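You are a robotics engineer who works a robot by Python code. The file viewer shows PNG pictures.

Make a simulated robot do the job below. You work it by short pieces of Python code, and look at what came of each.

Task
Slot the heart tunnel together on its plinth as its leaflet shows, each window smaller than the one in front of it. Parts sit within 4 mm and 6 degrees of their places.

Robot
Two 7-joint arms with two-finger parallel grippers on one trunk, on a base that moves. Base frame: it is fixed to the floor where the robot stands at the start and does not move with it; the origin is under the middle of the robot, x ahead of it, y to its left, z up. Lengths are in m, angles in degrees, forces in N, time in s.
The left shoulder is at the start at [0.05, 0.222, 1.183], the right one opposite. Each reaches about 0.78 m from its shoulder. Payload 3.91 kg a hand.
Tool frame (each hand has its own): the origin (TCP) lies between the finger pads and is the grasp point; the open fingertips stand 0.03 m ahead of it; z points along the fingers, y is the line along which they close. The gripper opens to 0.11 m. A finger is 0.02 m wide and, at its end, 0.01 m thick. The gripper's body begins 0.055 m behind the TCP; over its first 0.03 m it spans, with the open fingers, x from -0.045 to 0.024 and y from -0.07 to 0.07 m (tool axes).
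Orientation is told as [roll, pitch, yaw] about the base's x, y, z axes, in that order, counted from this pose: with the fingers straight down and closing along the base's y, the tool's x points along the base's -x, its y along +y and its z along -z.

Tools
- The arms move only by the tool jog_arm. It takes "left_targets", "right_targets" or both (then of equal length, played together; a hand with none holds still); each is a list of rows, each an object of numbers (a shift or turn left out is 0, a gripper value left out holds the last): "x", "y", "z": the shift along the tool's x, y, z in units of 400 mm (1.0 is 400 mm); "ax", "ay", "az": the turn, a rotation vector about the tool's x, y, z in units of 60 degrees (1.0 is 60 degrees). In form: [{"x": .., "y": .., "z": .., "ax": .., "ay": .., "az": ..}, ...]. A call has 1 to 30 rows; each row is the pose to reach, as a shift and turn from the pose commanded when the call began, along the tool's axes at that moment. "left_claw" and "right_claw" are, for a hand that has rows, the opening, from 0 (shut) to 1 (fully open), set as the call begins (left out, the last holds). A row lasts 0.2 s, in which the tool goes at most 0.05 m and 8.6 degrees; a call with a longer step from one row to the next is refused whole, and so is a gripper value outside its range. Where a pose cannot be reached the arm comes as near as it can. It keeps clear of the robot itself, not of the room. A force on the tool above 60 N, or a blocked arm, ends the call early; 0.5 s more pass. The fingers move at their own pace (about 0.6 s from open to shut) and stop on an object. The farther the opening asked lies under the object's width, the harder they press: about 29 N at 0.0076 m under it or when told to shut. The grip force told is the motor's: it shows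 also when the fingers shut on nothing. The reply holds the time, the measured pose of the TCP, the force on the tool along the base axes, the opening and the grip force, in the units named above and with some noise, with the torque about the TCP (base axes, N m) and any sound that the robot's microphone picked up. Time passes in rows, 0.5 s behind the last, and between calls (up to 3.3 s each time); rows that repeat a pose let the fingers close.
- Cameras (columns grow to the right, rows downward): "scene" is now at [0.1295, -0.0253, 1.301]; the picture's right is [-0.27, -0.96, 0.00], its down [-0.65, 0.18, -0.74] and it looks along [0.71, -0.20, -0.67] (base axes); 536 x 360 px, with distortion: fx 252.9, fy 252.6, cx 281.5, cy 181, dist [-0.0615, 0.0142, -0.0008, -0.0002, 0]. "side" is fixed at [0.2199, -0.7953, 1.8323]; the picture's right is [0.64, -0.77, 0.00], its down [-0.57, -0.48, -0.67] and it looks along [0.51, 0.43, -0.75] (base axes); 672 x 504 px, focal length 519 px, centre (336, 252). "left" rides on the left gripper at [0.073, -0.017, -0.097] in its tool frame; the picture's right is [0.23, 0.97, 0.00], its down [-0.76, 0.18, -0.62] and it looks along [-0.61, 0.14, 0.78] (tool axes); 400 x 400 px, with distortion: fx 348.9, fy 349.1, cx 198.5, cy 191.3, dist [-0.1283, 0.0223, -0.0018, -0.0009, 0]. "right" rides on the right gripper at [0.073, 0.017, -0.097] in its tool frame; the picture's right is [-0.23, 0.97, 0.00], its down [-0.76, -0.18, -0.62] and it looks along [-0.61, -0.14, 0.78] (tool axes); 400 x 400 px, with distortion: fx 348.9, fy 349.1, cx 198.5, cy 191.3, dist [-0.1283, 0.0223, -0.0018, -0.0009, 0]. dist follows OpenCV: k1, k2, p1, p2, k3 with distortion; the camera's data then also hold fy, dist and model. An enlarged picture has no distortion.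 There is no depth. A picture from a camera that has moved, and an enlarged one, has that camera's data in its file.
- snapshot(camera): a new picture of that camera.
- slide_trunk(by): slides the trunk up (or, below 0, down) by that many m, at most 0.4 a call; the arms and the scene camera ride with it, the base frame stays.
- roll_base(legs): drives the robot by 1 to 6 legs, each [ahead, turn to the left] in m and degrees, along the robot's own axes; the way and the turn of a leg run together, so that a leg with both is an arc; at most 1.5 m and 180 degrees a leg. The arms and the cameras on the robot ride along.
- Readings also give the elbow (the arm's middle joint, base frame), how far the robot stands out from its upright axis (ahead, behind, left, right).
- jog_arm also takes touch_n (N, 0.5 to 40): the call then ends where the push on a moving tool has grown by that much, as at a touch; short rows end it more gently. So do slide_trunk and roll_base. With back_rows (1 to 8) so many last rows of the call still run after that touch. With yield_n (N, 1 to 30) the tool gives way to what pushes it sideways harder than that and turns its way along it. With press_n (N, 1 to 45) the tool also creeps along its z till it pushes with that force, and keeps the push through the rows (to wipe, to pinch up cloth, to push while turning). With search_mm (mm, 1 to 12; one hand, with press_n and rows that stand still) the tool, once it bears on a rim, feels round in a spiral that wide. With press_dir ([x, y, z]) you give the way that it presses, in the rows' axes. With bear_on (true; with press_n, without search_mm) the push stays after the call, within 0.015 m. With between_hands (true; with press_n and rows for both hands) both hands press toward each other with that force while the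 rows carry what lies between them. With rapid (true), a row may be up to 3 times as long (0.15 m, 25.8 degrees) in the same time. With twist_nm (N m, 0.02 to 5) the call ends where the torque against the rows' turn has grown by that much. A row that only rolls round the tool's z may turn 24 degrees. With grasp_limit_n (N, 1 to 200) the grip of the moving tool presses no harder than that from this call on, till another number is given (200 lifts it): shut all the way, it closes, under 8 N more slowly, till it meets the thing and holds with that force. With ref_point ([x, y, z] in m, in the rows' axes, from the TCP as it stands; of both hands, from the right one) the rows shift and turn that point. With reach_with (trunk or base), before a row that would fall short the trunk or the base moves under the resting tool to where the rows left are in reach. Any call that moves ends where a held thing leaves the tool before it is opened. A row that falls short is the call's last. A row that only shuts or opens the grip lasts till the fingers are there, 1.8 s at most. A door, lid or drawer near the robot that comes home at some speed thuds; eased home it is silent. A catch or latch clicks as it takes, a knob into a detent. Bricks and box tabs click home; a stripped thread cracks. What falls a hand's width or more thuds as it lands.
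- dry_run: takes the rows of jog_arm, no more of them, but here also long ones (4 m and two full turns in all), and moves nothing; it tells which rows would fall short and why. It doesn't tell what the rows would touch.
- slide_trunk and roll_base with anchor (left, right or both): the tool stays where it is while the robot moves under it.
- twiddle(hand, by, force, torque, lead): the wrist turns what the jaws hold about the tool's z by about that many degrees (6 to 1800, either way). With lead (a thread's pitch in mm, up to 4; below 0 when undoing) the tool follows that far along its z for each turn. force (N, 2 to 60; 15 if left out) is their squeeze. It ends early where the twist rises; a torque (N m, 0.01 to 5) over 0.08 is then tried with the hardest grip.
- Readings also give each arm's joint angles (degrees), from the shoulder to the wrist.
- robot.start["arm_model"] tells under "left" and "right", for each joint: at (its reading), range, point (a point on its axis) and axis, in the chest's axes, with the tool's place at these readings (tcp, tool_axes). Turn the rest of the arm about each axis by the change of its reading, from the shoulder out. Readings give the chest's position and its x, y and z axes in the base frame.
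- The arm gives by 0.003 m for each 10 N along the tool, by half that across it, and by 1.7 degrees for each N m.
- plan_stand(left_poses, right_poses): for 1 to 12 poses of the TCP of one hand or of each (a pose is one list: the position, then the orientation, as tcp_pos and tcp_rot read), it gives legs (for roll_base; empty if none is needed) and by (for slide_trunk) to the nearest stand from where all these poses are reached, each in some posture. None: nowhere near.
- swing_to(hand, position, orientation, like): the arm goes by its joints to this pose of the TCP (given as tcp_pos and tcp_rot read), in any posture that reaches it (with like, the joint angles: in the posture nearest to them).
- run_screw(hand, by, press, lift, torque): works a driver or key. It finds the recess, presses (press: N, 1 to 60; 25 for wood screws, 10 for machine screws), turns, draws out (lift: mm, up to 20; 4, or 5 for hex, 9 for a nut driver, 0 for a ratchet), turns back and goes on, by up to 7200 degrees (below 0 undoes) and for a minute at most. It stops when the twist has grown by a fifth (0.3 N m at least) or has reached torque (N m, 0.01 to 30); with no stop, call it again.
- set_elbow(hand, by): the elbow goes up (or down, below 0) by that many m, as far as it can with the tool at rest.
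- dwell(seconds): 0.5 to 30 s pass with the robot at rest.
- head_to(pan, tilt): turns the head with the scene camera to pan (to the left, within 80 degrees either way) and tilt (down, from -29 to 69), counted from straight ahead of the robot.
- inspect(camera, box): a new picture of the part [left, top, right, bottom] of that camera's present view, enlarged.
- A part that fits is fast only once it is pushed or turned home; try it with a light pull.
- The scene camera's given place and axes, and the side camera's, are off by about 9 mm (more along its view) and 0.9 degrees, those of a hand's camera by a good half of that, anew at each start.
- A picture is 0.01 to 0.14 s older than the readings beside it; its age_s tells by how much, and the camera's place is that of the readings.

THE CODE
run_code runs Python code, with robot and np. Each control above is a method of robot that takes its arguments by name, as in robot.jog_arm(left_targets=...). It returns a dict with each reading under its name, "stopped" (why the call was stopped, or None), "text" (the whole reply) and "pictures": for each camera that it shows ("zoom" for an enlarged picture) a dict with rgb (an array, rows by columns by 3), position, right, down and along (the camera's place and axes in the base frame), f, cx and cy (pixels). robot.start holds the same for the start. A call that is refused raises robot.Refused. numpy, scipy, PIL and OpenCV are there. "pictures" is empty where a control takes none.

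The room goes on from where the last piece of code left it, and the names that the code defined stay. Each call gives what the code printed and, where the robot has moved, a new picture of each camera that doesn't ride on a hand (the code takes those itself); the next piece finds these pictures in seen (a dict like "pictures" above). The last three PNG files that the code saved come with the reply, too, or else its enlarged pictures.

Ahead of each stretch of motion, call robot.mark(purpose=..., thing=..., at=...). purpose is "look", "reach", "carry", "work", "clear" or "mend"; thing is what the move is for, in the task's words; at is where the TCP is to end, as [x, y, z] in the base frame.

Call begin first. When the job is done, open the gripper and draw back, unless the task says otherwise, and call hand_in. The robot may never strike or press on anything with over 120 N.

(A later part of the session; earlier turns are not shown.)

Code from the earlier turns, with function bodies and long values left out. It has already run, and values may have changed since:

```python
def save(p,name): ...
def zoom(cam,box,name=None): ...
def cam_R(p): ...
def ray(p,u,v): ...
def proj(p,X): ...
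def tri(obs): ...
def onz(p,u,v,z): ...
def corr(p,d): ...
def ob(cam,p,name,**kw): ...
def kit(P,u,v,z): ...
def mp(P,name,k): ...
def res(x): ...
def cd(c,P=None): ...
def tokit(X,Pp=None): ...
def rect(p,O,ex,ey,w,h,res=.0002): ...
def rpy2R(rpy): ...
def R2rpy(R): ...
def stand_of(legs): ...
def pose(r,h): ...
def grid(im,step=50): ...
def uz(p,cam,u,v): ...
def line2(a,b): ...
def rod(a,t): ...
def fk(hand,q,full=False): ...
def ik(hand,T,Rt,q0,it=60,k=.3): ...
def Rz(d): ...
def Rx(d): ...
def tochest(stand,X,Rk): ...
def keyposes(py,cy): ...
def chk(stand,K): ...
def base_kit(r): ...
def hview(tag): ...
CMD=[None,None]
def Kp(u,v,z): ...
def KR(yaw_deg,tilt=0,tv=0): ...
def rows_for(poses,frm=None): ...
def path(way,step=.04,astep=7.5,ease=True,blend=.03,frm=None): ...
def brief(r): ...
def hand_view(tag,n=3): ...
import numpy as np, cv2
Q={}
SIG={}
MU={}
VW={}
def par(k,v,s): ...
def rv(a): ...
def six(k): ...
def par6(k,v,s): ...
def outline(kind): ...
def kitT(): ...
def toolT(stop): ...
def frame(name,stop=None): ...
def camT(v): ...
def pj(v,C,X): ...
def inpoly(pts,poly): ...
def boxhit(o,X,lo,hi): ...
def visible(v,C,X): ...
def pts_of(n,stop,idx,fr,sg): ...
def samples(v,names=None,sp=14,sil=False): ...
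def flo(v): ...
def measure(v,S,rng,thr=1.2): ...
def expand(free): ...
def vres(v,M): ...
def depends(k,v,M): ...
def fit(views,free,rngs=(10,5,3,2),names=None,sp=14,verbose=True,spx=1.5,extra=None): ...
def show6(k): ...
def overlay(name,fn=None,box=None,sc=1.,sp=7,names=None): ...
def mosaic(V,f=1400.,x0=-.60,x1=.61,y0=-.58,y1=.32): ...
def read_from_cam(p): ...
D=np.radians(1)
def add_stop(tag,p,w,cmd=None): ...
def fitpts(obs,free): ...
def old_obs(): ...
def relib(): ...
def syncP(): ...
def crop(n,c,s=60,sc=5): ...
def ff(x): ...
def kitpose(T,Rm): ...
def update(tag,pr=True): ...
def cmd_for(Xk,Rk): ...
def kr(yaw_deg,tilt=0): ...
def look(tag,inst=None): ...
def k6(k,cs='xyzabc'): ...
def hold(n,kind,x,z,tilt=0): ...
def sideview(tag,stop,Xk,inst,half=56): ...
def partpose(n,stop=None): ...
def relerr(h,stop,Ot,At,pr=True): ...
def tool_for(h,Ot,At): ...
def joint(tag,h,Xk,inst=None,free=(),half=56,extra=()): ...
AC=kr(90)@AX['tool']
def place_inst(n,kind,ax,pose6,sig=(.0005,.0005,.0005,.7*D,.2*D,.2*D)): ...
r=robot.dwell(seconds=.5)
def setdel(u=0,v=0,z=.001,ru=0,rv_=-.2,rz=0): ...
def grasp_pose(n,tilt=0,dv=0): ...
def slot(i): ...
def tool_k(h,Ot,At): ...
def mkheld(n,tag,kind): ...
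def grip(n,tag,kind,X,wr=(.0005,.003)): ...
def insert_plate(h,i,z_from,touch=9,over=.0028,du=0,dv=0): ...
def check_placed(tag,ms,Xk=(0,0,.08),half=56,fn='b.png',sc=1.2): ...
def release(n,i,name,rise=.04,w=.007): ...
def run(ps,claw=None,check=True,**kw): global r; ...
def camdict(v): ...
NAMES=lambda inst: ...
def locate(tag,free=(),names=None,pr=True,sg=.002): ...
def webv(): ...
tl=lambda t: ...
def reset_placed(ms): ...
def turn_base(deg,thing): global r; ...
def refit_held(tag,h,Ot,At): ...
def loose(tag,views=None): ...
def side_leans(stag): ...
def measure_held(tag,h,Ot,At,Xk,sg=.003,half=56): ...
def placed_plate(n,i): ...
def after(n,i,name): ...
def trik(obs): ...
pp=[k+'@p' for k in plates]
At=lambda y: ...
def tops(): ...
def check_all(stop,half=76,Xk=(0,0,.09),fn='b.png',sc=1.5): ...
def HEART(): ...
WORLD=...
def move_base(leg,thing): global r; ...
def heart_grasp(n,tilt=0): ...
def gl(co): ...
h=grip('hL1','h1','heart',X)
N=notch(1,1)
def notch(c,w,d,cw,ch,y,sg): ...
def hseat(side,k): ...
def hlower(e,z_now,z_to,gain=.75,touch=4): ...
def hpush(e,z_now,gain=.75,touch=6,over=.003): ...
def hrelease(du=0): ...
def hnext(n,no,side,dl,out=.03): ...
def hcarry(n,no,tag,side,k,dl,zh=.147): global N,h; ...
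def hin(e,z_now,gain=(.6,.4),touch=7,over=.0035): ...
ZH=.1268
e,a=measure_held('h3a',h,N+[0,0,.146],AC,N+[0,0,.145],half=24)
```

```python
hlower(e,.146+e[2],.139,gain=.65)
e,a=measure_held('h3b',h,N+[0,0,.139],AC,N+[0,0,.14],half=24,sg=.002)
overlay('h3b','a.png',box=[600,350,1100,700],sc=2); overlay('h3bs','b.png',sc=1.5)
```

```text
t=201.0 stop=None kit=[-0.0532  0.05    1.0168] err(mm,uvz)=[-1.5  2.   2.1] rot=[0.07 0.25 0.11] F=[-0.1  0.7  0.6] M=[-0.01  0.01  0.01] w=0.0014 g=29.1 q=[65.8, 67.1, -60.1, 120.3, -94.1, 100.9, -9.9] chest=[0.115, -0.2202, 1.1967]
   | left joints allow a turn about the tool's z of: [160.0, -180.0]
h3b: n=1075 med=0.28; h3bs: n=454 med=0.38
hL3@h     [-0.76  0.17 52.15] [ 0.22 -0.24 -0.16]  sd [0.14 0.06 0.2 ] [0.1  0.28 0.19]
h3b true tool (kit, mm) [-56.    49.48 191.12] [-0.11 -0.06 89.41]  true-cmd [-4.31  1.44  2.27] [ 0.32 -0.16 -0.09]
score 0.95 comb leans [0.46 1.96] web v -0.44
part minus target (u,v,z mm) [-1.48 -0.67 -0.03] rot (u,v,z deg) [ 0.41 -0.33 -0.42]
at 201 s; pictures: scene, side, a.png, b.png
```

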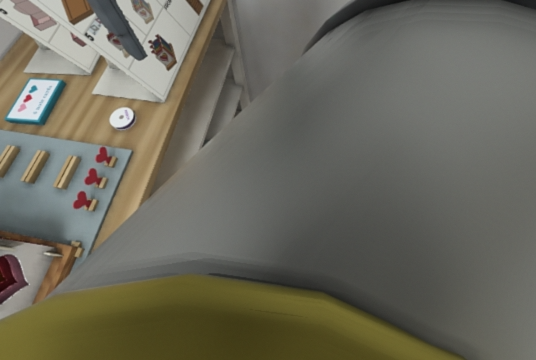

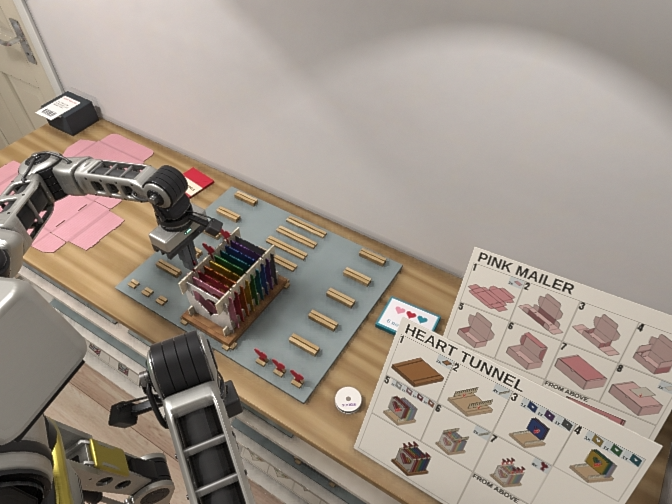

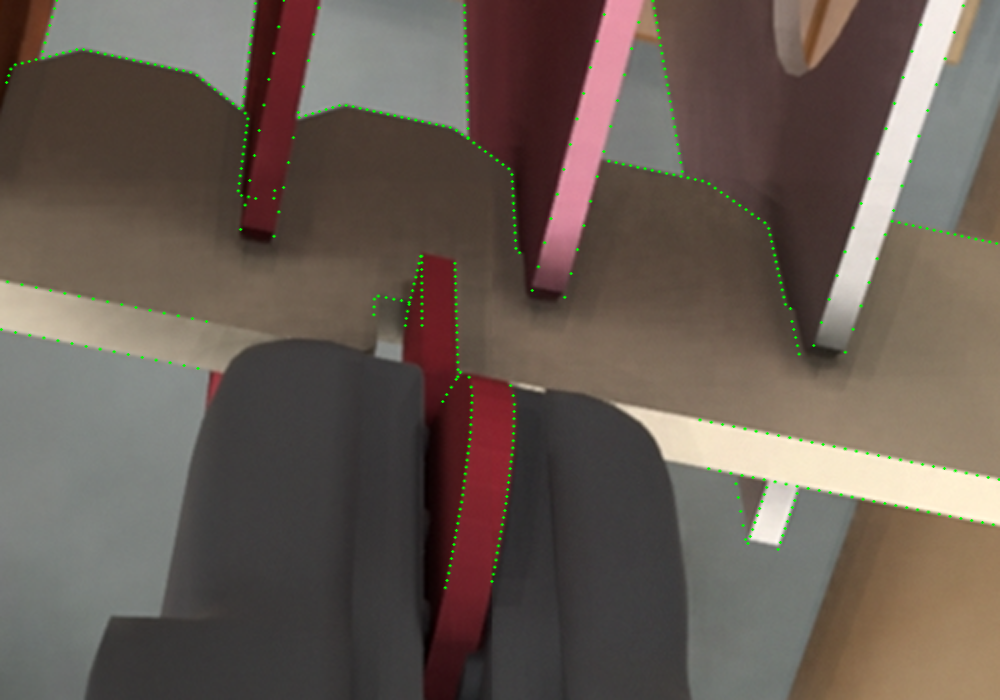

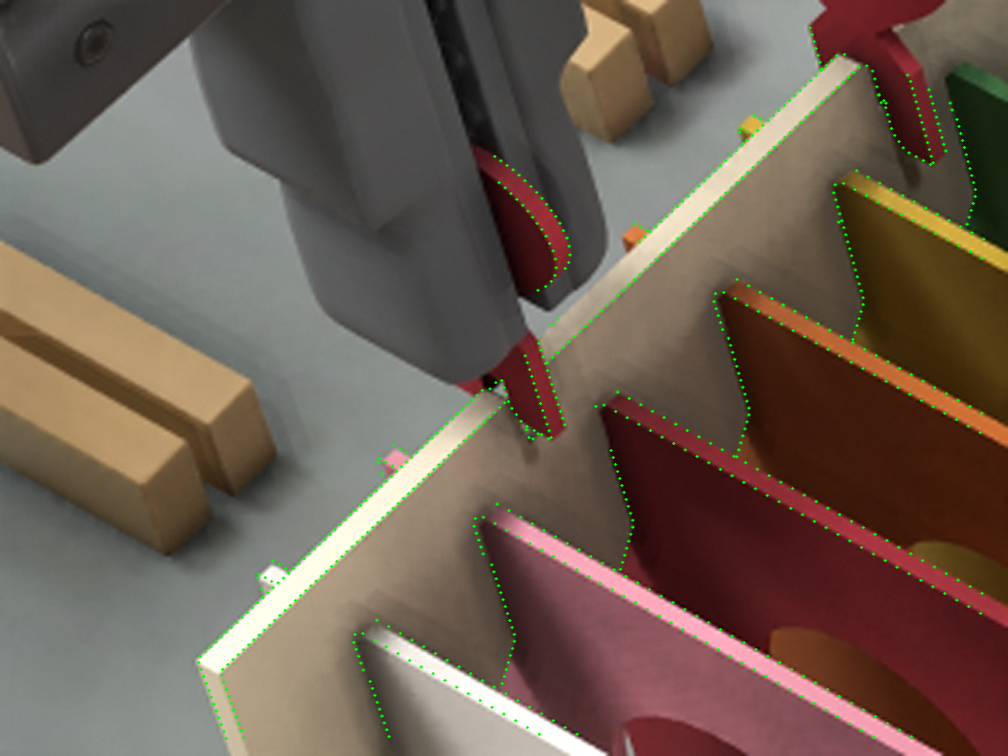

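```python
hpush(e,.139+e[2],gain=.8,touch=7,over=.004)
e,a=measure_held('h3c',h,N+[0,0,ZH],AC,N+[0,0,.14],half=24,sg=.002)
overlay('h3c','a.png',box=[600,350,1100,700],sc=2); overlay('h3cs','b.png',sc=1.5)
```

```text
t=202.5 stop=stopped in row 3 (left hand): the force on the tool changed by as much as was asked; the commanded pose now lies on the row's line, as far along as the tool got kit=[-0.0524  0.0506  1.0035] err(mm,uvz)=[-1.9  2.   2.1] rot=[0.06 0.15 0.11] F=[-1.3  0.4  1.5] M=[0.01 0.02 0.01] w=0.0014 g=29.3 q=[64.4, 67.2, -60.7, 119.9, -95.6, 99.4, -10.6] chest=[0.1149, -0.2203, 1.1967]
   | left joints allow a turn about the tool's z of: [160.0, -180.0] / stopped in row 3 (left hand): the force on the tool changed by as much as was asked; the commanded pose now lies on the row's line, as far along as the tool got
h3c: n=1058 med=0.25; h3cs: n=406 med=0.49
hL3@h     [-0.79  0.16 52.12] [ 0.23 -0.32 -0.17]  sd [0.14 0.06 0.21] [0.1  0.28 0.19]
h3c true tool (kit, mm) [-54.41  50.19 179.88] [-0.21 -0.03 89.53]  true-cmd [-3.9   1.6   4.33] [ 0.29 -0.26  0.03]
score 0.96 comb leans [0.48 1.96] web v -0.45
part minus target (u,v,z mm) [0.21 0.03 0.96] rot (u,v,z deg) [ 0.46 -0.44 -0.3 ]
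at 202 s; pictures: scene, side, a.png, b.png
```

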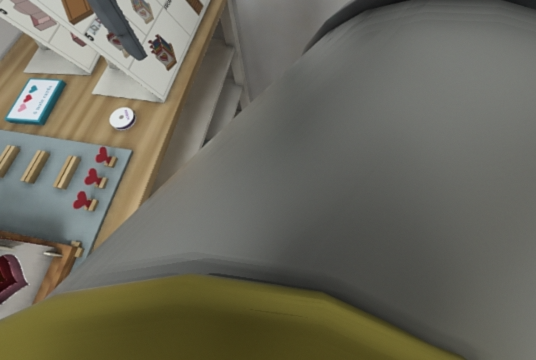

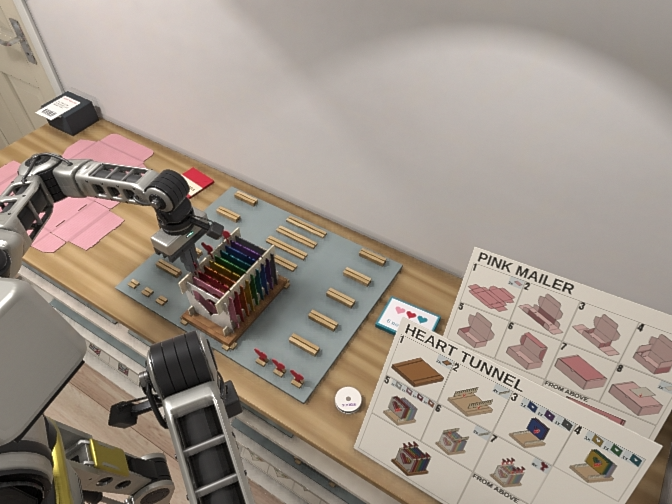

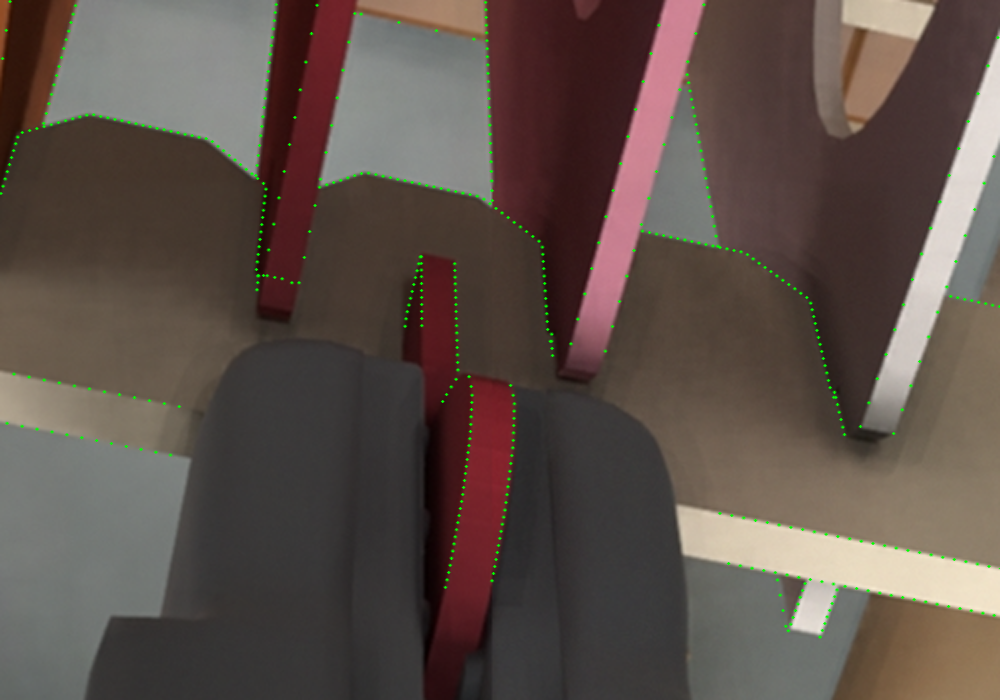

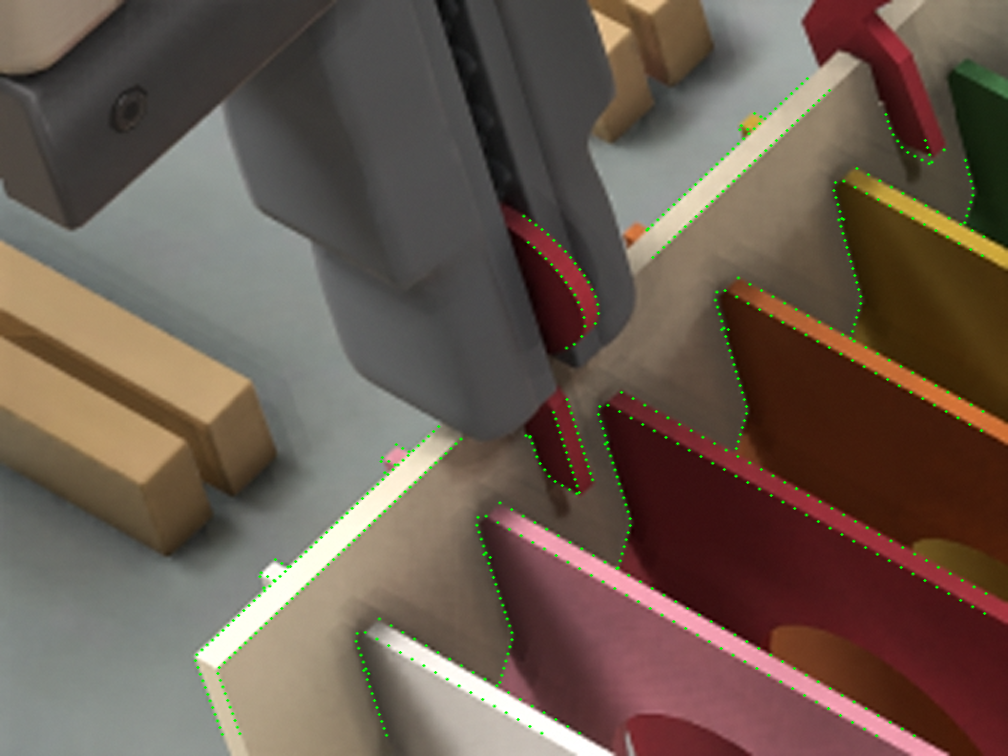

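```python
sideview('t1','h3c',(0,.051,.15),WORLD+[h],32); save(VW['t1']['img'],'a.png'); overlay('t1','b.png',sc=1.5)
print([(k_,round(Q[k_],4)) for k_ in k6('hL2@p')])
overlay('h3c','c.png')
```

```text
[('hL2@p.x', 0.0003), ('hL2@p.y', 0.051), ('hL2@p.z', 0.1268), ('hL2@p.a', -0.0001), ('hL2@p.b', -0.0176), ('hL2@p.c', -0.0009)]
at 202 s; pictures: a.png, b.png, c.png
```

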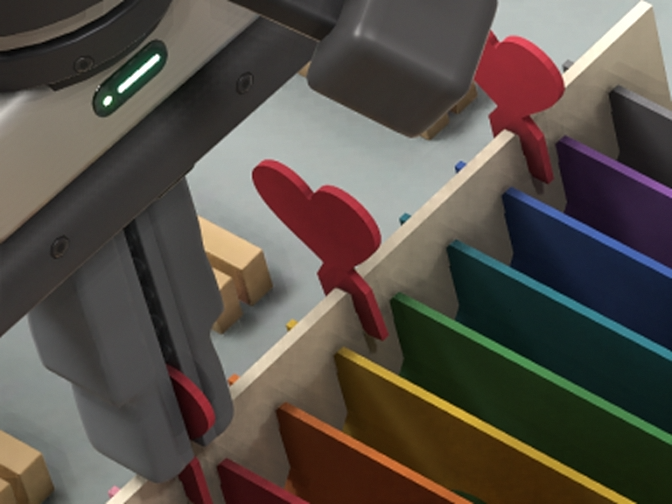

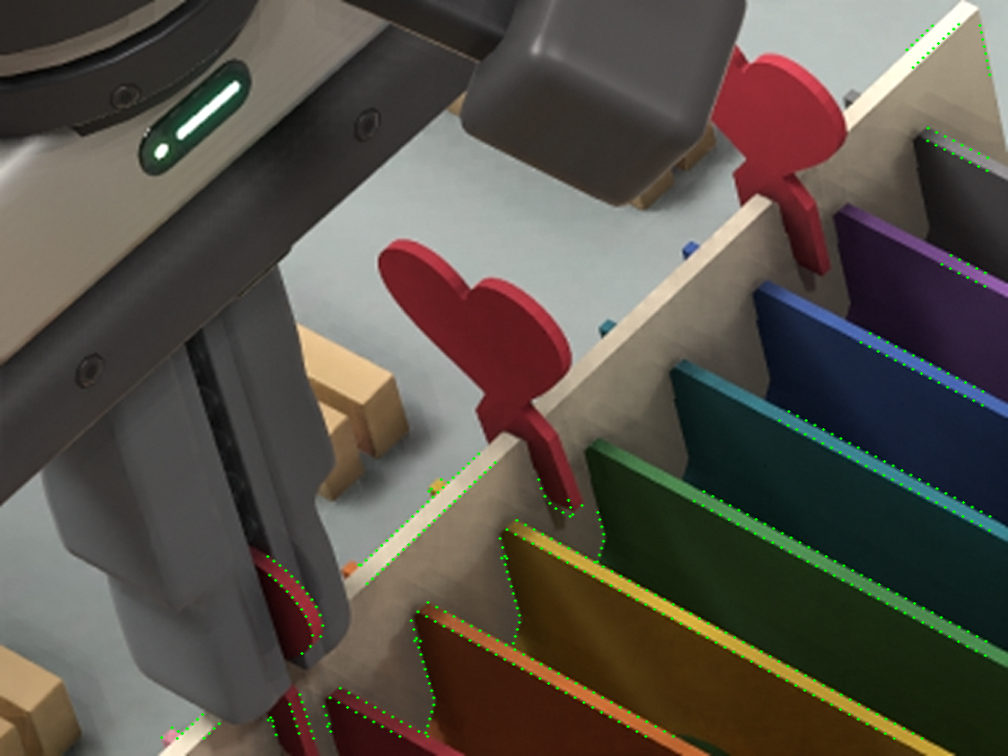

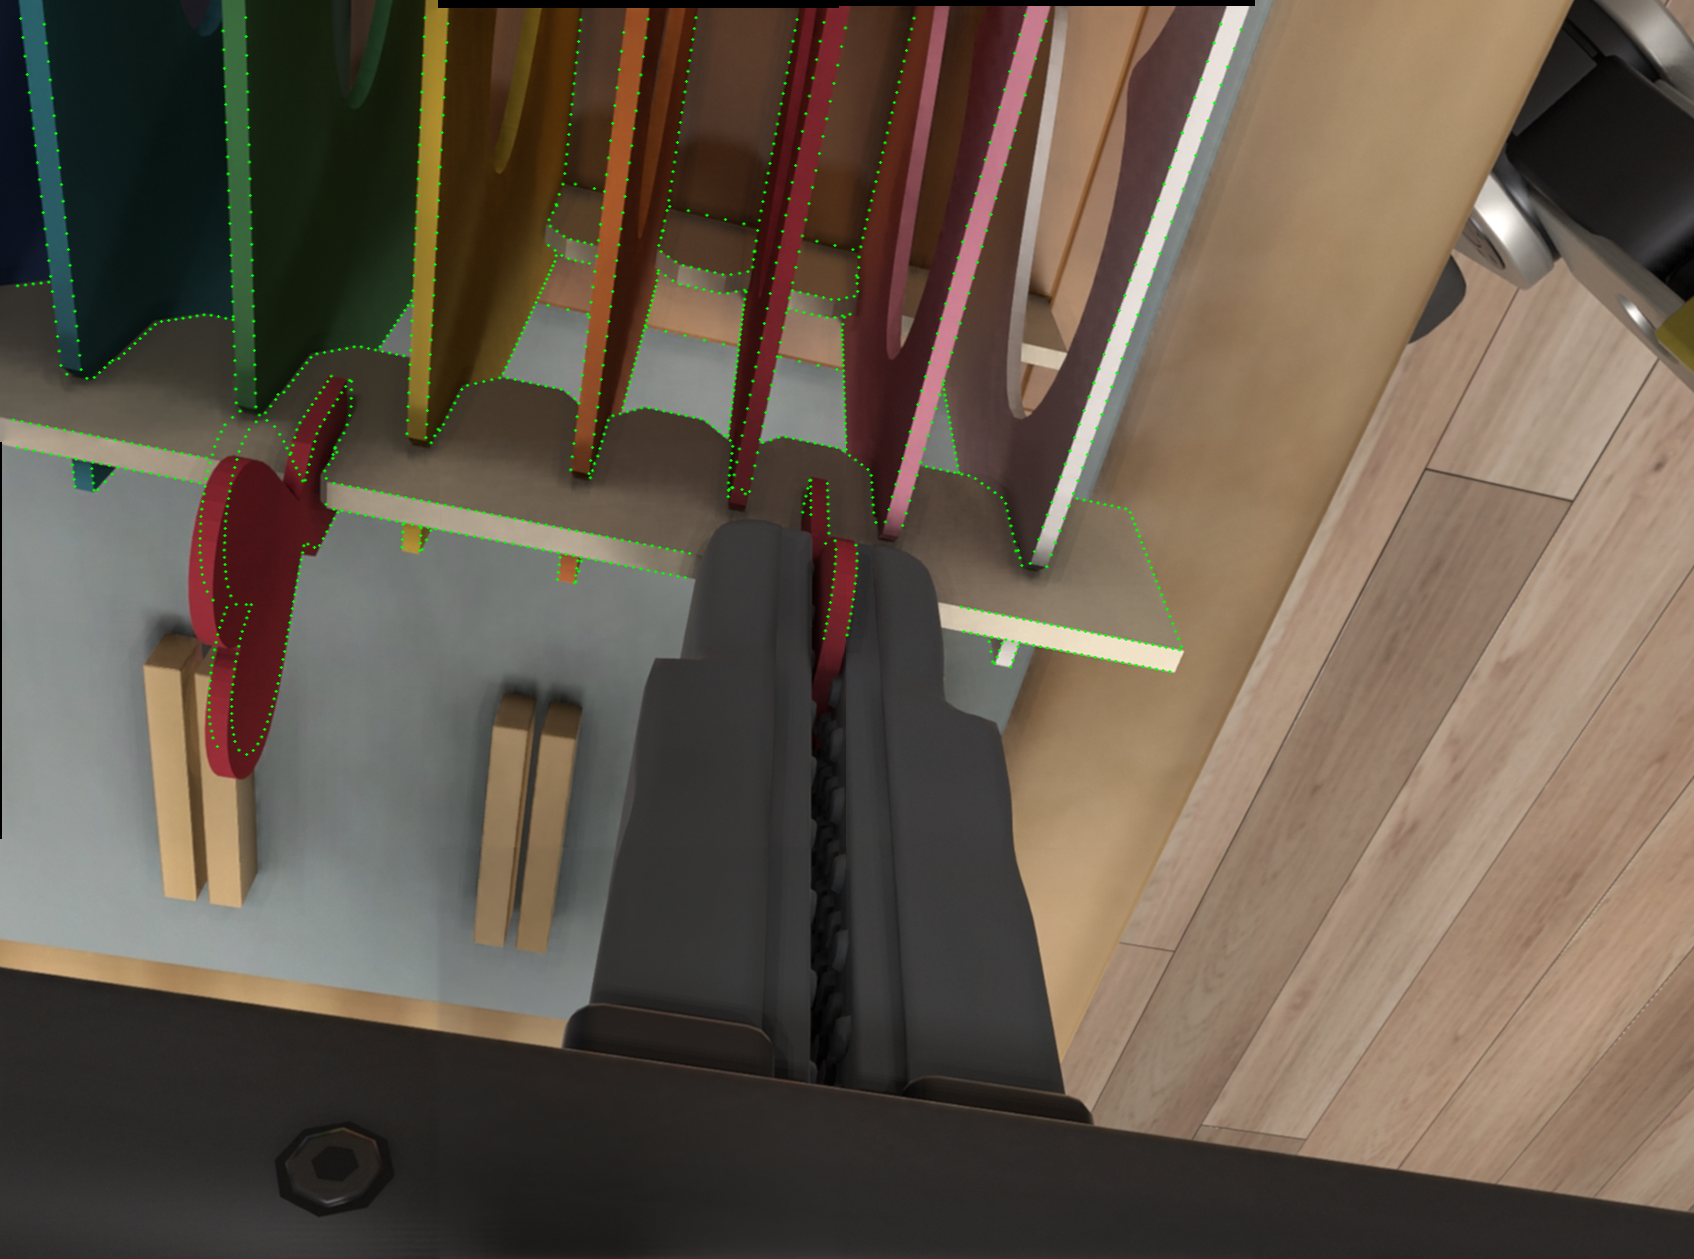

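```python
VW['t1']['stop']='h2'   # hand elsewhere: no false occlusion
VW['t1']['inst']=list(WORLD)
m='hL2@p'
for c_,s_ in zip('xyzabc',(.001,.0015,.002,8*D,3*D,3*D)): SIG[m+'.'+c_]=s_
Q[m+'.b']=0
coarse(['h3c','t1'],k6(m,'yzab'),[.001,.001,6*D,1.5*D],[m],Rg=80,N=3000)
fit(['h3c','t1'],[m],rngs=(5,3,2),names=[m],sp=6); show6(m)
m='hL1@p'
for c_,s_ in zip('xyzabc',(.0005,.0005,.001,8*D,3*D,1*D)): SIG[m+'.'+c_]=s_
coarse(['t1'],k6(m,'ab'),[4*D,1.5*D],[m],Rg=40,N=1000)
fit(['t1'],[m],rngs=(4,3,2),names=[m],sp=6); show6(m)
overlay('t1','b.png',sc=1.5); overlay('h3c','a.png',box=[100,330,450,820],sc=2)
```

```text
h3c: n=207 med=0.19; t1: n=103 med=0.18
hL2@p     [  0.31  50.5  127.45] [-6.45 -0.2  -0.15]  sd [0.07 0.16 0.18] [0.21 0.08 0.08]
t1: n=75 med=0.12
hL1@p     [ 55.1   51.34 126.56] [-0.39  0.14 -0.4 ]  sd [0.3  0.35 0.53] [0.45 0.34 0.44]
at 202 s; pictures: b.png, a.png
```

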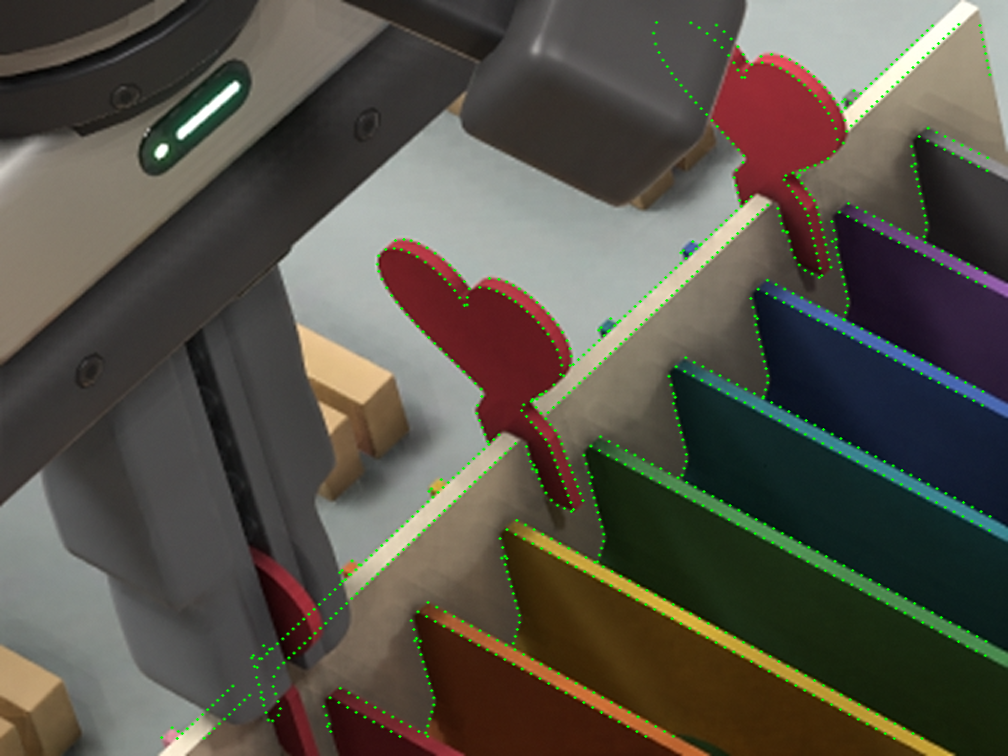

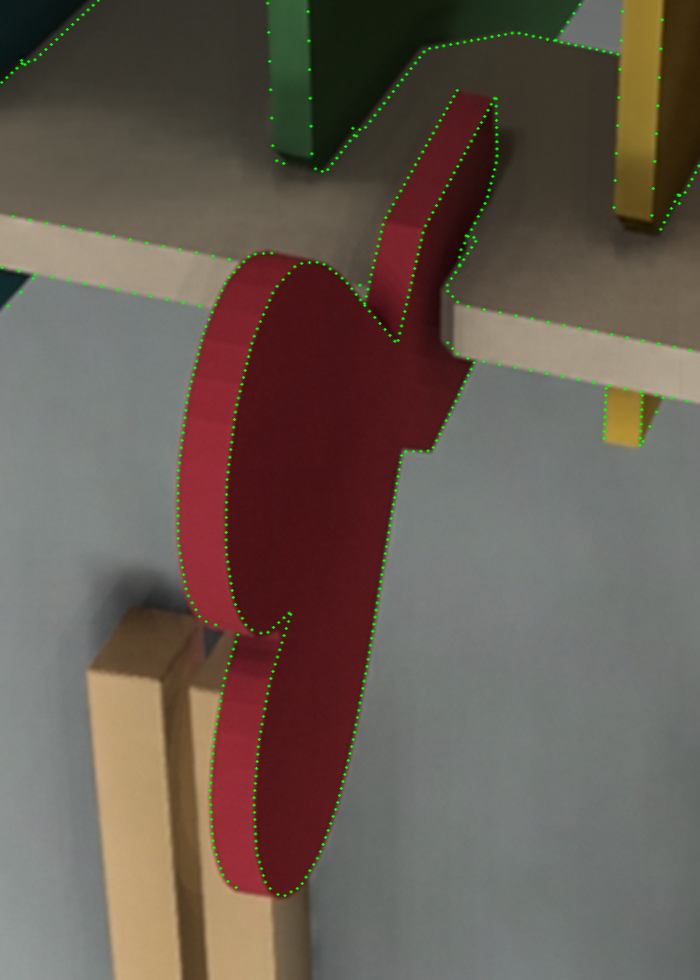

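```python
place_inst('hL3','heart','cross',[N[0],N[1],ZH,0,0,0],sig=(.001,.0005,.001,.7*D,.7*D,.5*D))
hrelease(0)
def hcheck(stop,ms,Xk,half=40,fn='b.png',tag='t2'):
    sideview(tag,stop,Xk,WORLD,half)
    for m in ms:
        for c_,s_ in zip('xyzabc',(.001,.001,.0015,8*D,3*D,1*D)): SIG[m+'.'+c_]=s_
        if sum(len(s_['idx']) for s_ in samples(VW[tag],[m],6))<25: print(m,'hidden'); continue
        coarse([tag],k6(m,'xab'),[.0007,5*D,1.*D],[m],Rg=40,N=2000)
        fit([tag],[m],rngs=(4,3,2),names=[m],sp=6,verbose=False); show6(m)
    overlay(tag,fn,sc=1.5)
X=hnext('hR1',4,-1,(-.001,.001,.002,.1,-.1,.15))
look('h4'); SIG['eh4.z']=.0012; SIG['eh4.y']=.0015; locate('h4',['hR1'],sg=.004); overlay('h4','a.png',sc=.7)
hcheck('h4',['hL1@p','hL2@p','hL3@p'],(0,.051,.15))
```

```text
t=203.0 stop=None kit=[-0.0523  0.0499  1.0056] err(mm,uvz)=[-1.8  1.3  2.2] rot=[0.07 0.25 0.11] F=[-0.1  0.2 -0.1] M=[-0.01  0.04  0.02] w=0.0235 g=0.0 q=[64.5, 67.2, -60.6, 119.8, -95.4, 99.6, -10.7] chest=[0.115, -0.2202, 1.1967]
   | left joints allow a turn about the tool's z of: [160.0, -180.0]
11
t=205.8 stop=None kit=[-0.0968 -0.1513  0.8798] err(mm,uvz)=[-1.8  1.2  2. ] rot=[0.2  0.1  0.27] F=[0.4 0.5 0.2] M=[-0.02 -0.02  0.  ] w=0.0235 g=0.0 q=[66.7, 27.8, -82.8, 94.7, -110.5, 87.9, 6.2] chest=[0.1134, -0.2202, 1.1935]
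   | left joints allow a turn about the tool's z of: [180.0, -190.0]
h4: n=195 med=0.13
score 0.85
eh4       [-0.17 -1.15 -0.16] [0.   0.04 0.01]  sd [0.12 0.19 0.56] [0.14 0.09 0.07]
hR1       [ -96.09 -151.38    0.  ] [0.   0.04 0.16]  sd [0.11 0.25 0.  ] [0.   0.14 0.12]
h4 true tool (kit, mm) [ -97.47 -153.02   54.58] [ 0.24 -0.18 90.07]  true-cmd [-2.48 -0.51  2.58] [0.28 0.14 0.22]
hL1@p     [ 52.51  52.67 125.15] [-0.2  -0.1  -0.09]  sd [0.54 0.65 0.9 ] [0.64 0.44 0.41]
hL2@p     [ -0.45  51.42 127.  ] [-4.57  0.83 -0.  ]  sd [0.57 0.77 1.08] [1.4  0.77 0.66]
hL3@p     [-53.84  50.77 127.3 ] [4.74 1.87 0.59]  sd [0.49 0.7  1.  ] [1.16 0.52 0.62]
at 206 s; pictures: scene, side, a.png, b.png
```

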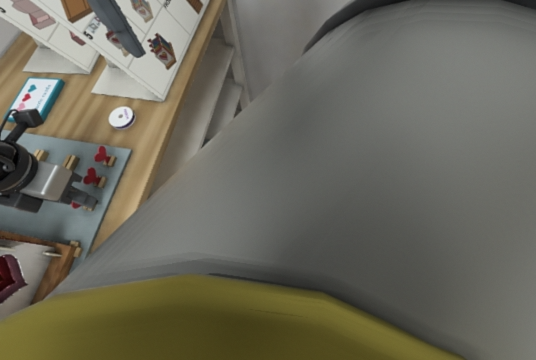

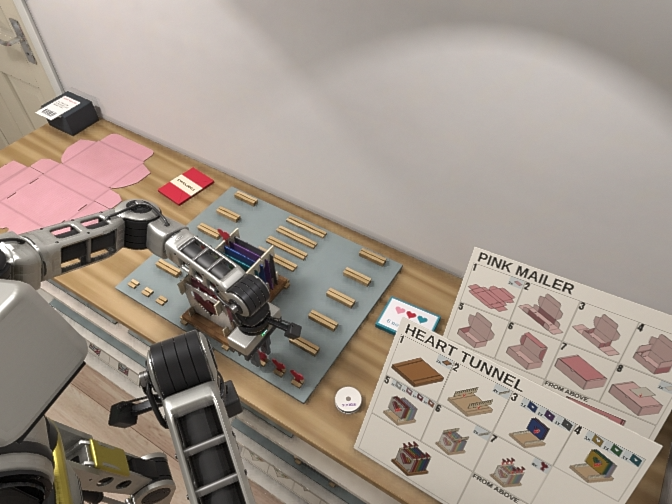

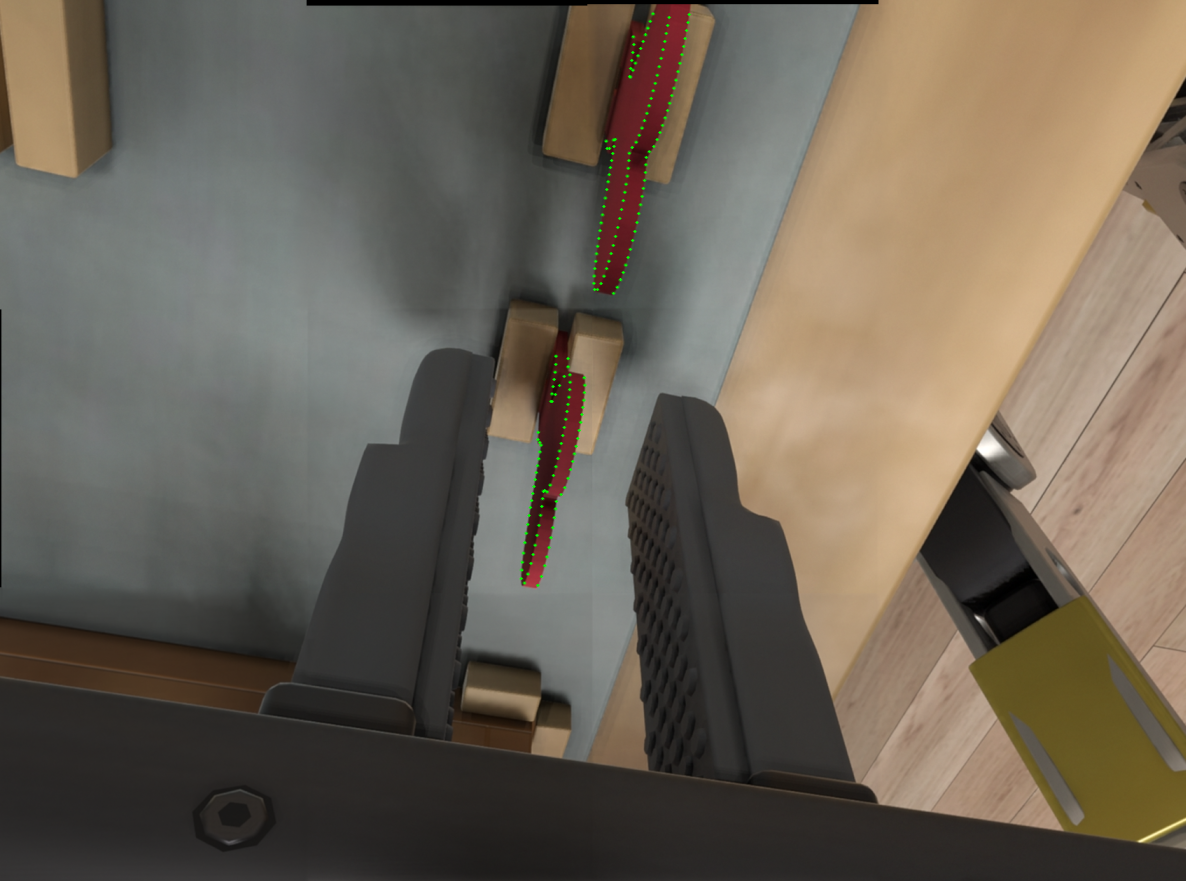

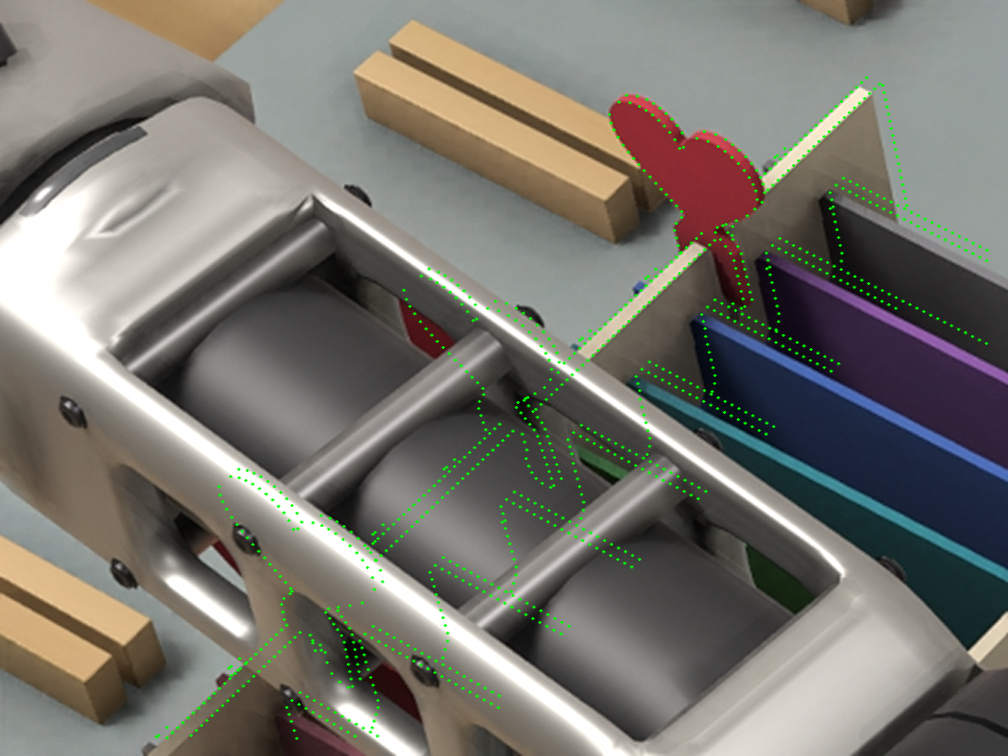

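```python
print(r['left_elbow'], kitpose(np.array(r['left_elbow']),np.eye(3))[0])
for m in('hL2@p','hL3@p'):
    for c_ in 'abc': Q[m+'.'+c_]=0
sideview('st','h4',(0.02,0,.11),WORLD,56); save(VW['st']['img'],'a.png')
vis=['gray@p','purple@p','blue@p','teal@p']
for m in vis:
    Q[m+'.b']=0.; coarse(['st'],[m+'.b'],[3*D],[m],Rg=30,N=300)
fit(['st'],[m+'.b' for m in vis],rngs=(3,2),names=vis,sp=8)
print([round(Q[m+'.b']/D,2) for m in vis], tops())
overlay('st','b.png',sc=1.5)
z_=zoom('scene',[0,170,150,320]); save(z_,'c.png')
```

```text
[0.5208, -0.0145, 1.0877] [-0.0856  0.1373  0.2619]
st: n=128 med=0.15
[np.float64(-2.04), np.float64(-2.15), np.float64(-2.27), np.float64(-2.06)] (array([-0.0035, -0.0034, -0.0034, -0.0032,  0.0001, -0.    , -0.0001, -0.0001, -0.0001, -0.0001]), -0.00025949072427457507)
at 206 s; pictures: a.png, b.png, c.png
```

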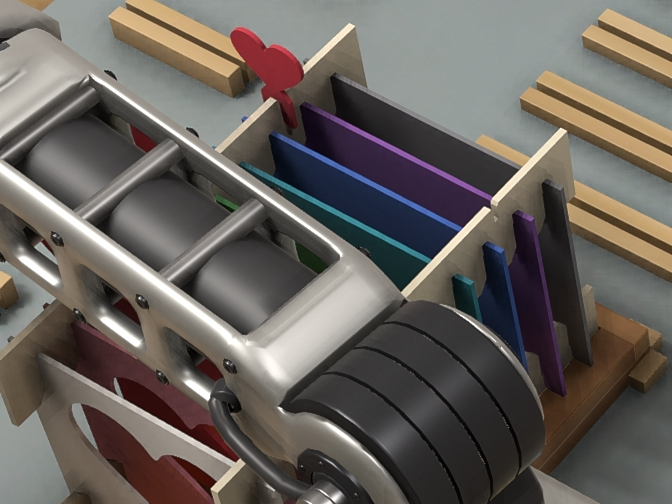

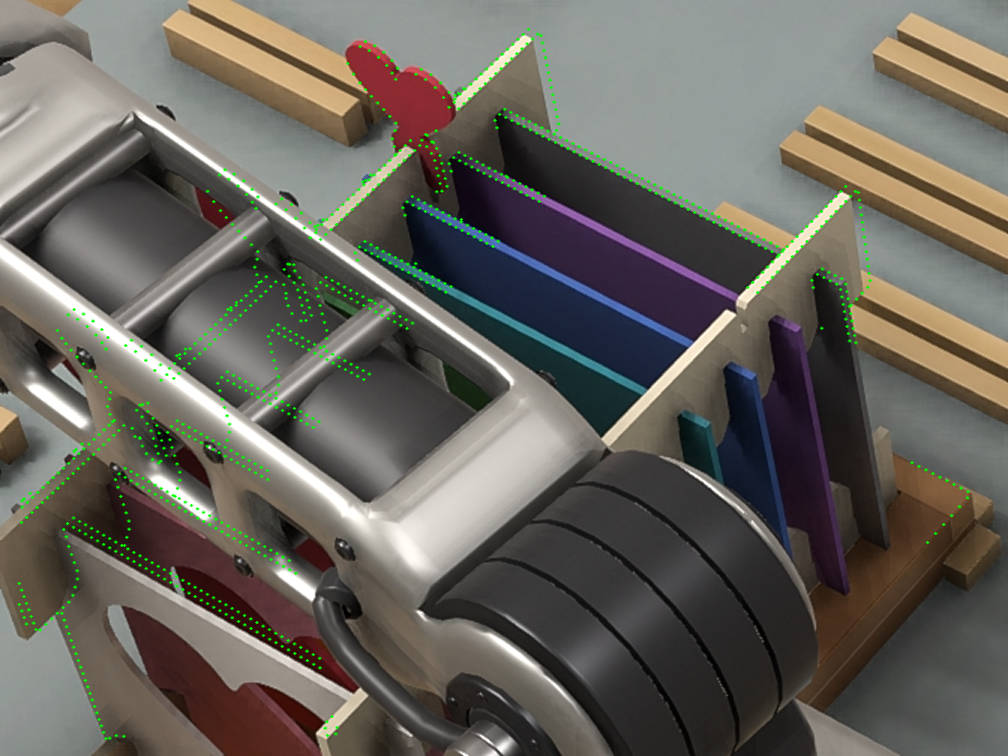

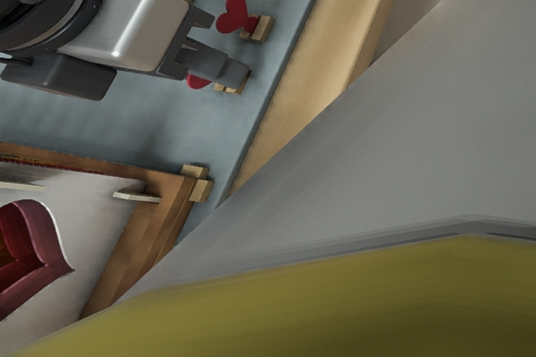

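```python
HN={'hL1@p':1,'hL2@p':0,'hL3@p':-1,'hR1@p':1,'hR2@p':0,'hR3@p':-1}
def stack_set(s):
    for i_,m in enumerate(pp): Q[m+'.b']=(s-(Q[m+'.x']-(4.5-i_)*Q['p']))/.105
    for m in('U1@p','U2@p'): Q[m+'.x']=MU[m+'.x']=s
    for m,k_ in HN.items():
        if m in WORLD: Q[m+'.x']=MU[m+'.x']=s+k_*3*Q['p']
stack_set(-.0035)
Q['hL1@p.y']=.0513; Q['hL1@p.z']=.1268
hcarry('hR1',4,'h4',-1,1,(-.001,.0,.002,.25,0,.2),zh=.146)
look('h4a',WORLD+[h]); sideview('h4as','h4a',N+[0,0,.145],WORLD+[h],24)
locate('h4a',[h],sg=.003)
overlay('h4a','a.png'); overlay('h4as','b.png',sc=1.5)
```

```text
t=206.4 stop=None kit=[-0.0941 -0.1514  0.88  ] err(mm,uvz)=[-0.3  1.2  2.2] rot=[0.2  0.1  0.27] F=[-0.6 -0.3  0.1] M=[0.01 0.01 0.03] w=0.0009 g=28.7 q=[66.7, 27.9, -82.7, 94.4, -110.4, 87.8, 5.8] chest=[0.1134, -0.2202, 1.1935]
   | left joints allow a turn about the tool's z of: [180.0, -190.0]
held at [-1.5 -0.2 54.6] 0.18
9
t=208.6 stop=None kit=[ 0.0496 -0.0516  1.0263] err(mm,uvz)=[-2.7  2.   1.9] rot=[ 0.07 -0.2   0.52] F=[0.8 0.7 0.3] M=[-0.01  0.01  0.02] w=0.0009 g=28.9 q=[81.6, 43.3, -72.8, 84.3, -97.5, 100.5, -20.5] chest=[0.1134, -0.2202, 1.1935]
   | left joints allow a turn about the tool's z of: [150.0, -190.0]
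h4a: n=2169 med=0.32
score 0.91
eh4a      [ 0.72 -1.28  1.15] [-0.   -0.32 -0.12]  sd [0.07 0.1  0.1 ] [0.03 0.02 0.01]
hR1@h     [-1.28  0.28 54.53] [ 0.04 -0.04 -0.19]  sd [0.5  0.12 0.87] [0.14 0.29 0.2 ]
h4a true tool (kit, mm) [ 48.64 -51.38 202.28] [-0.52 -0.05 89.94]  true-cmd [-3.65  2.18  3.7 ] [ 0.12 -0.52  0.34]
at 209 s; pictures: scene, side, a.png, b.png
```

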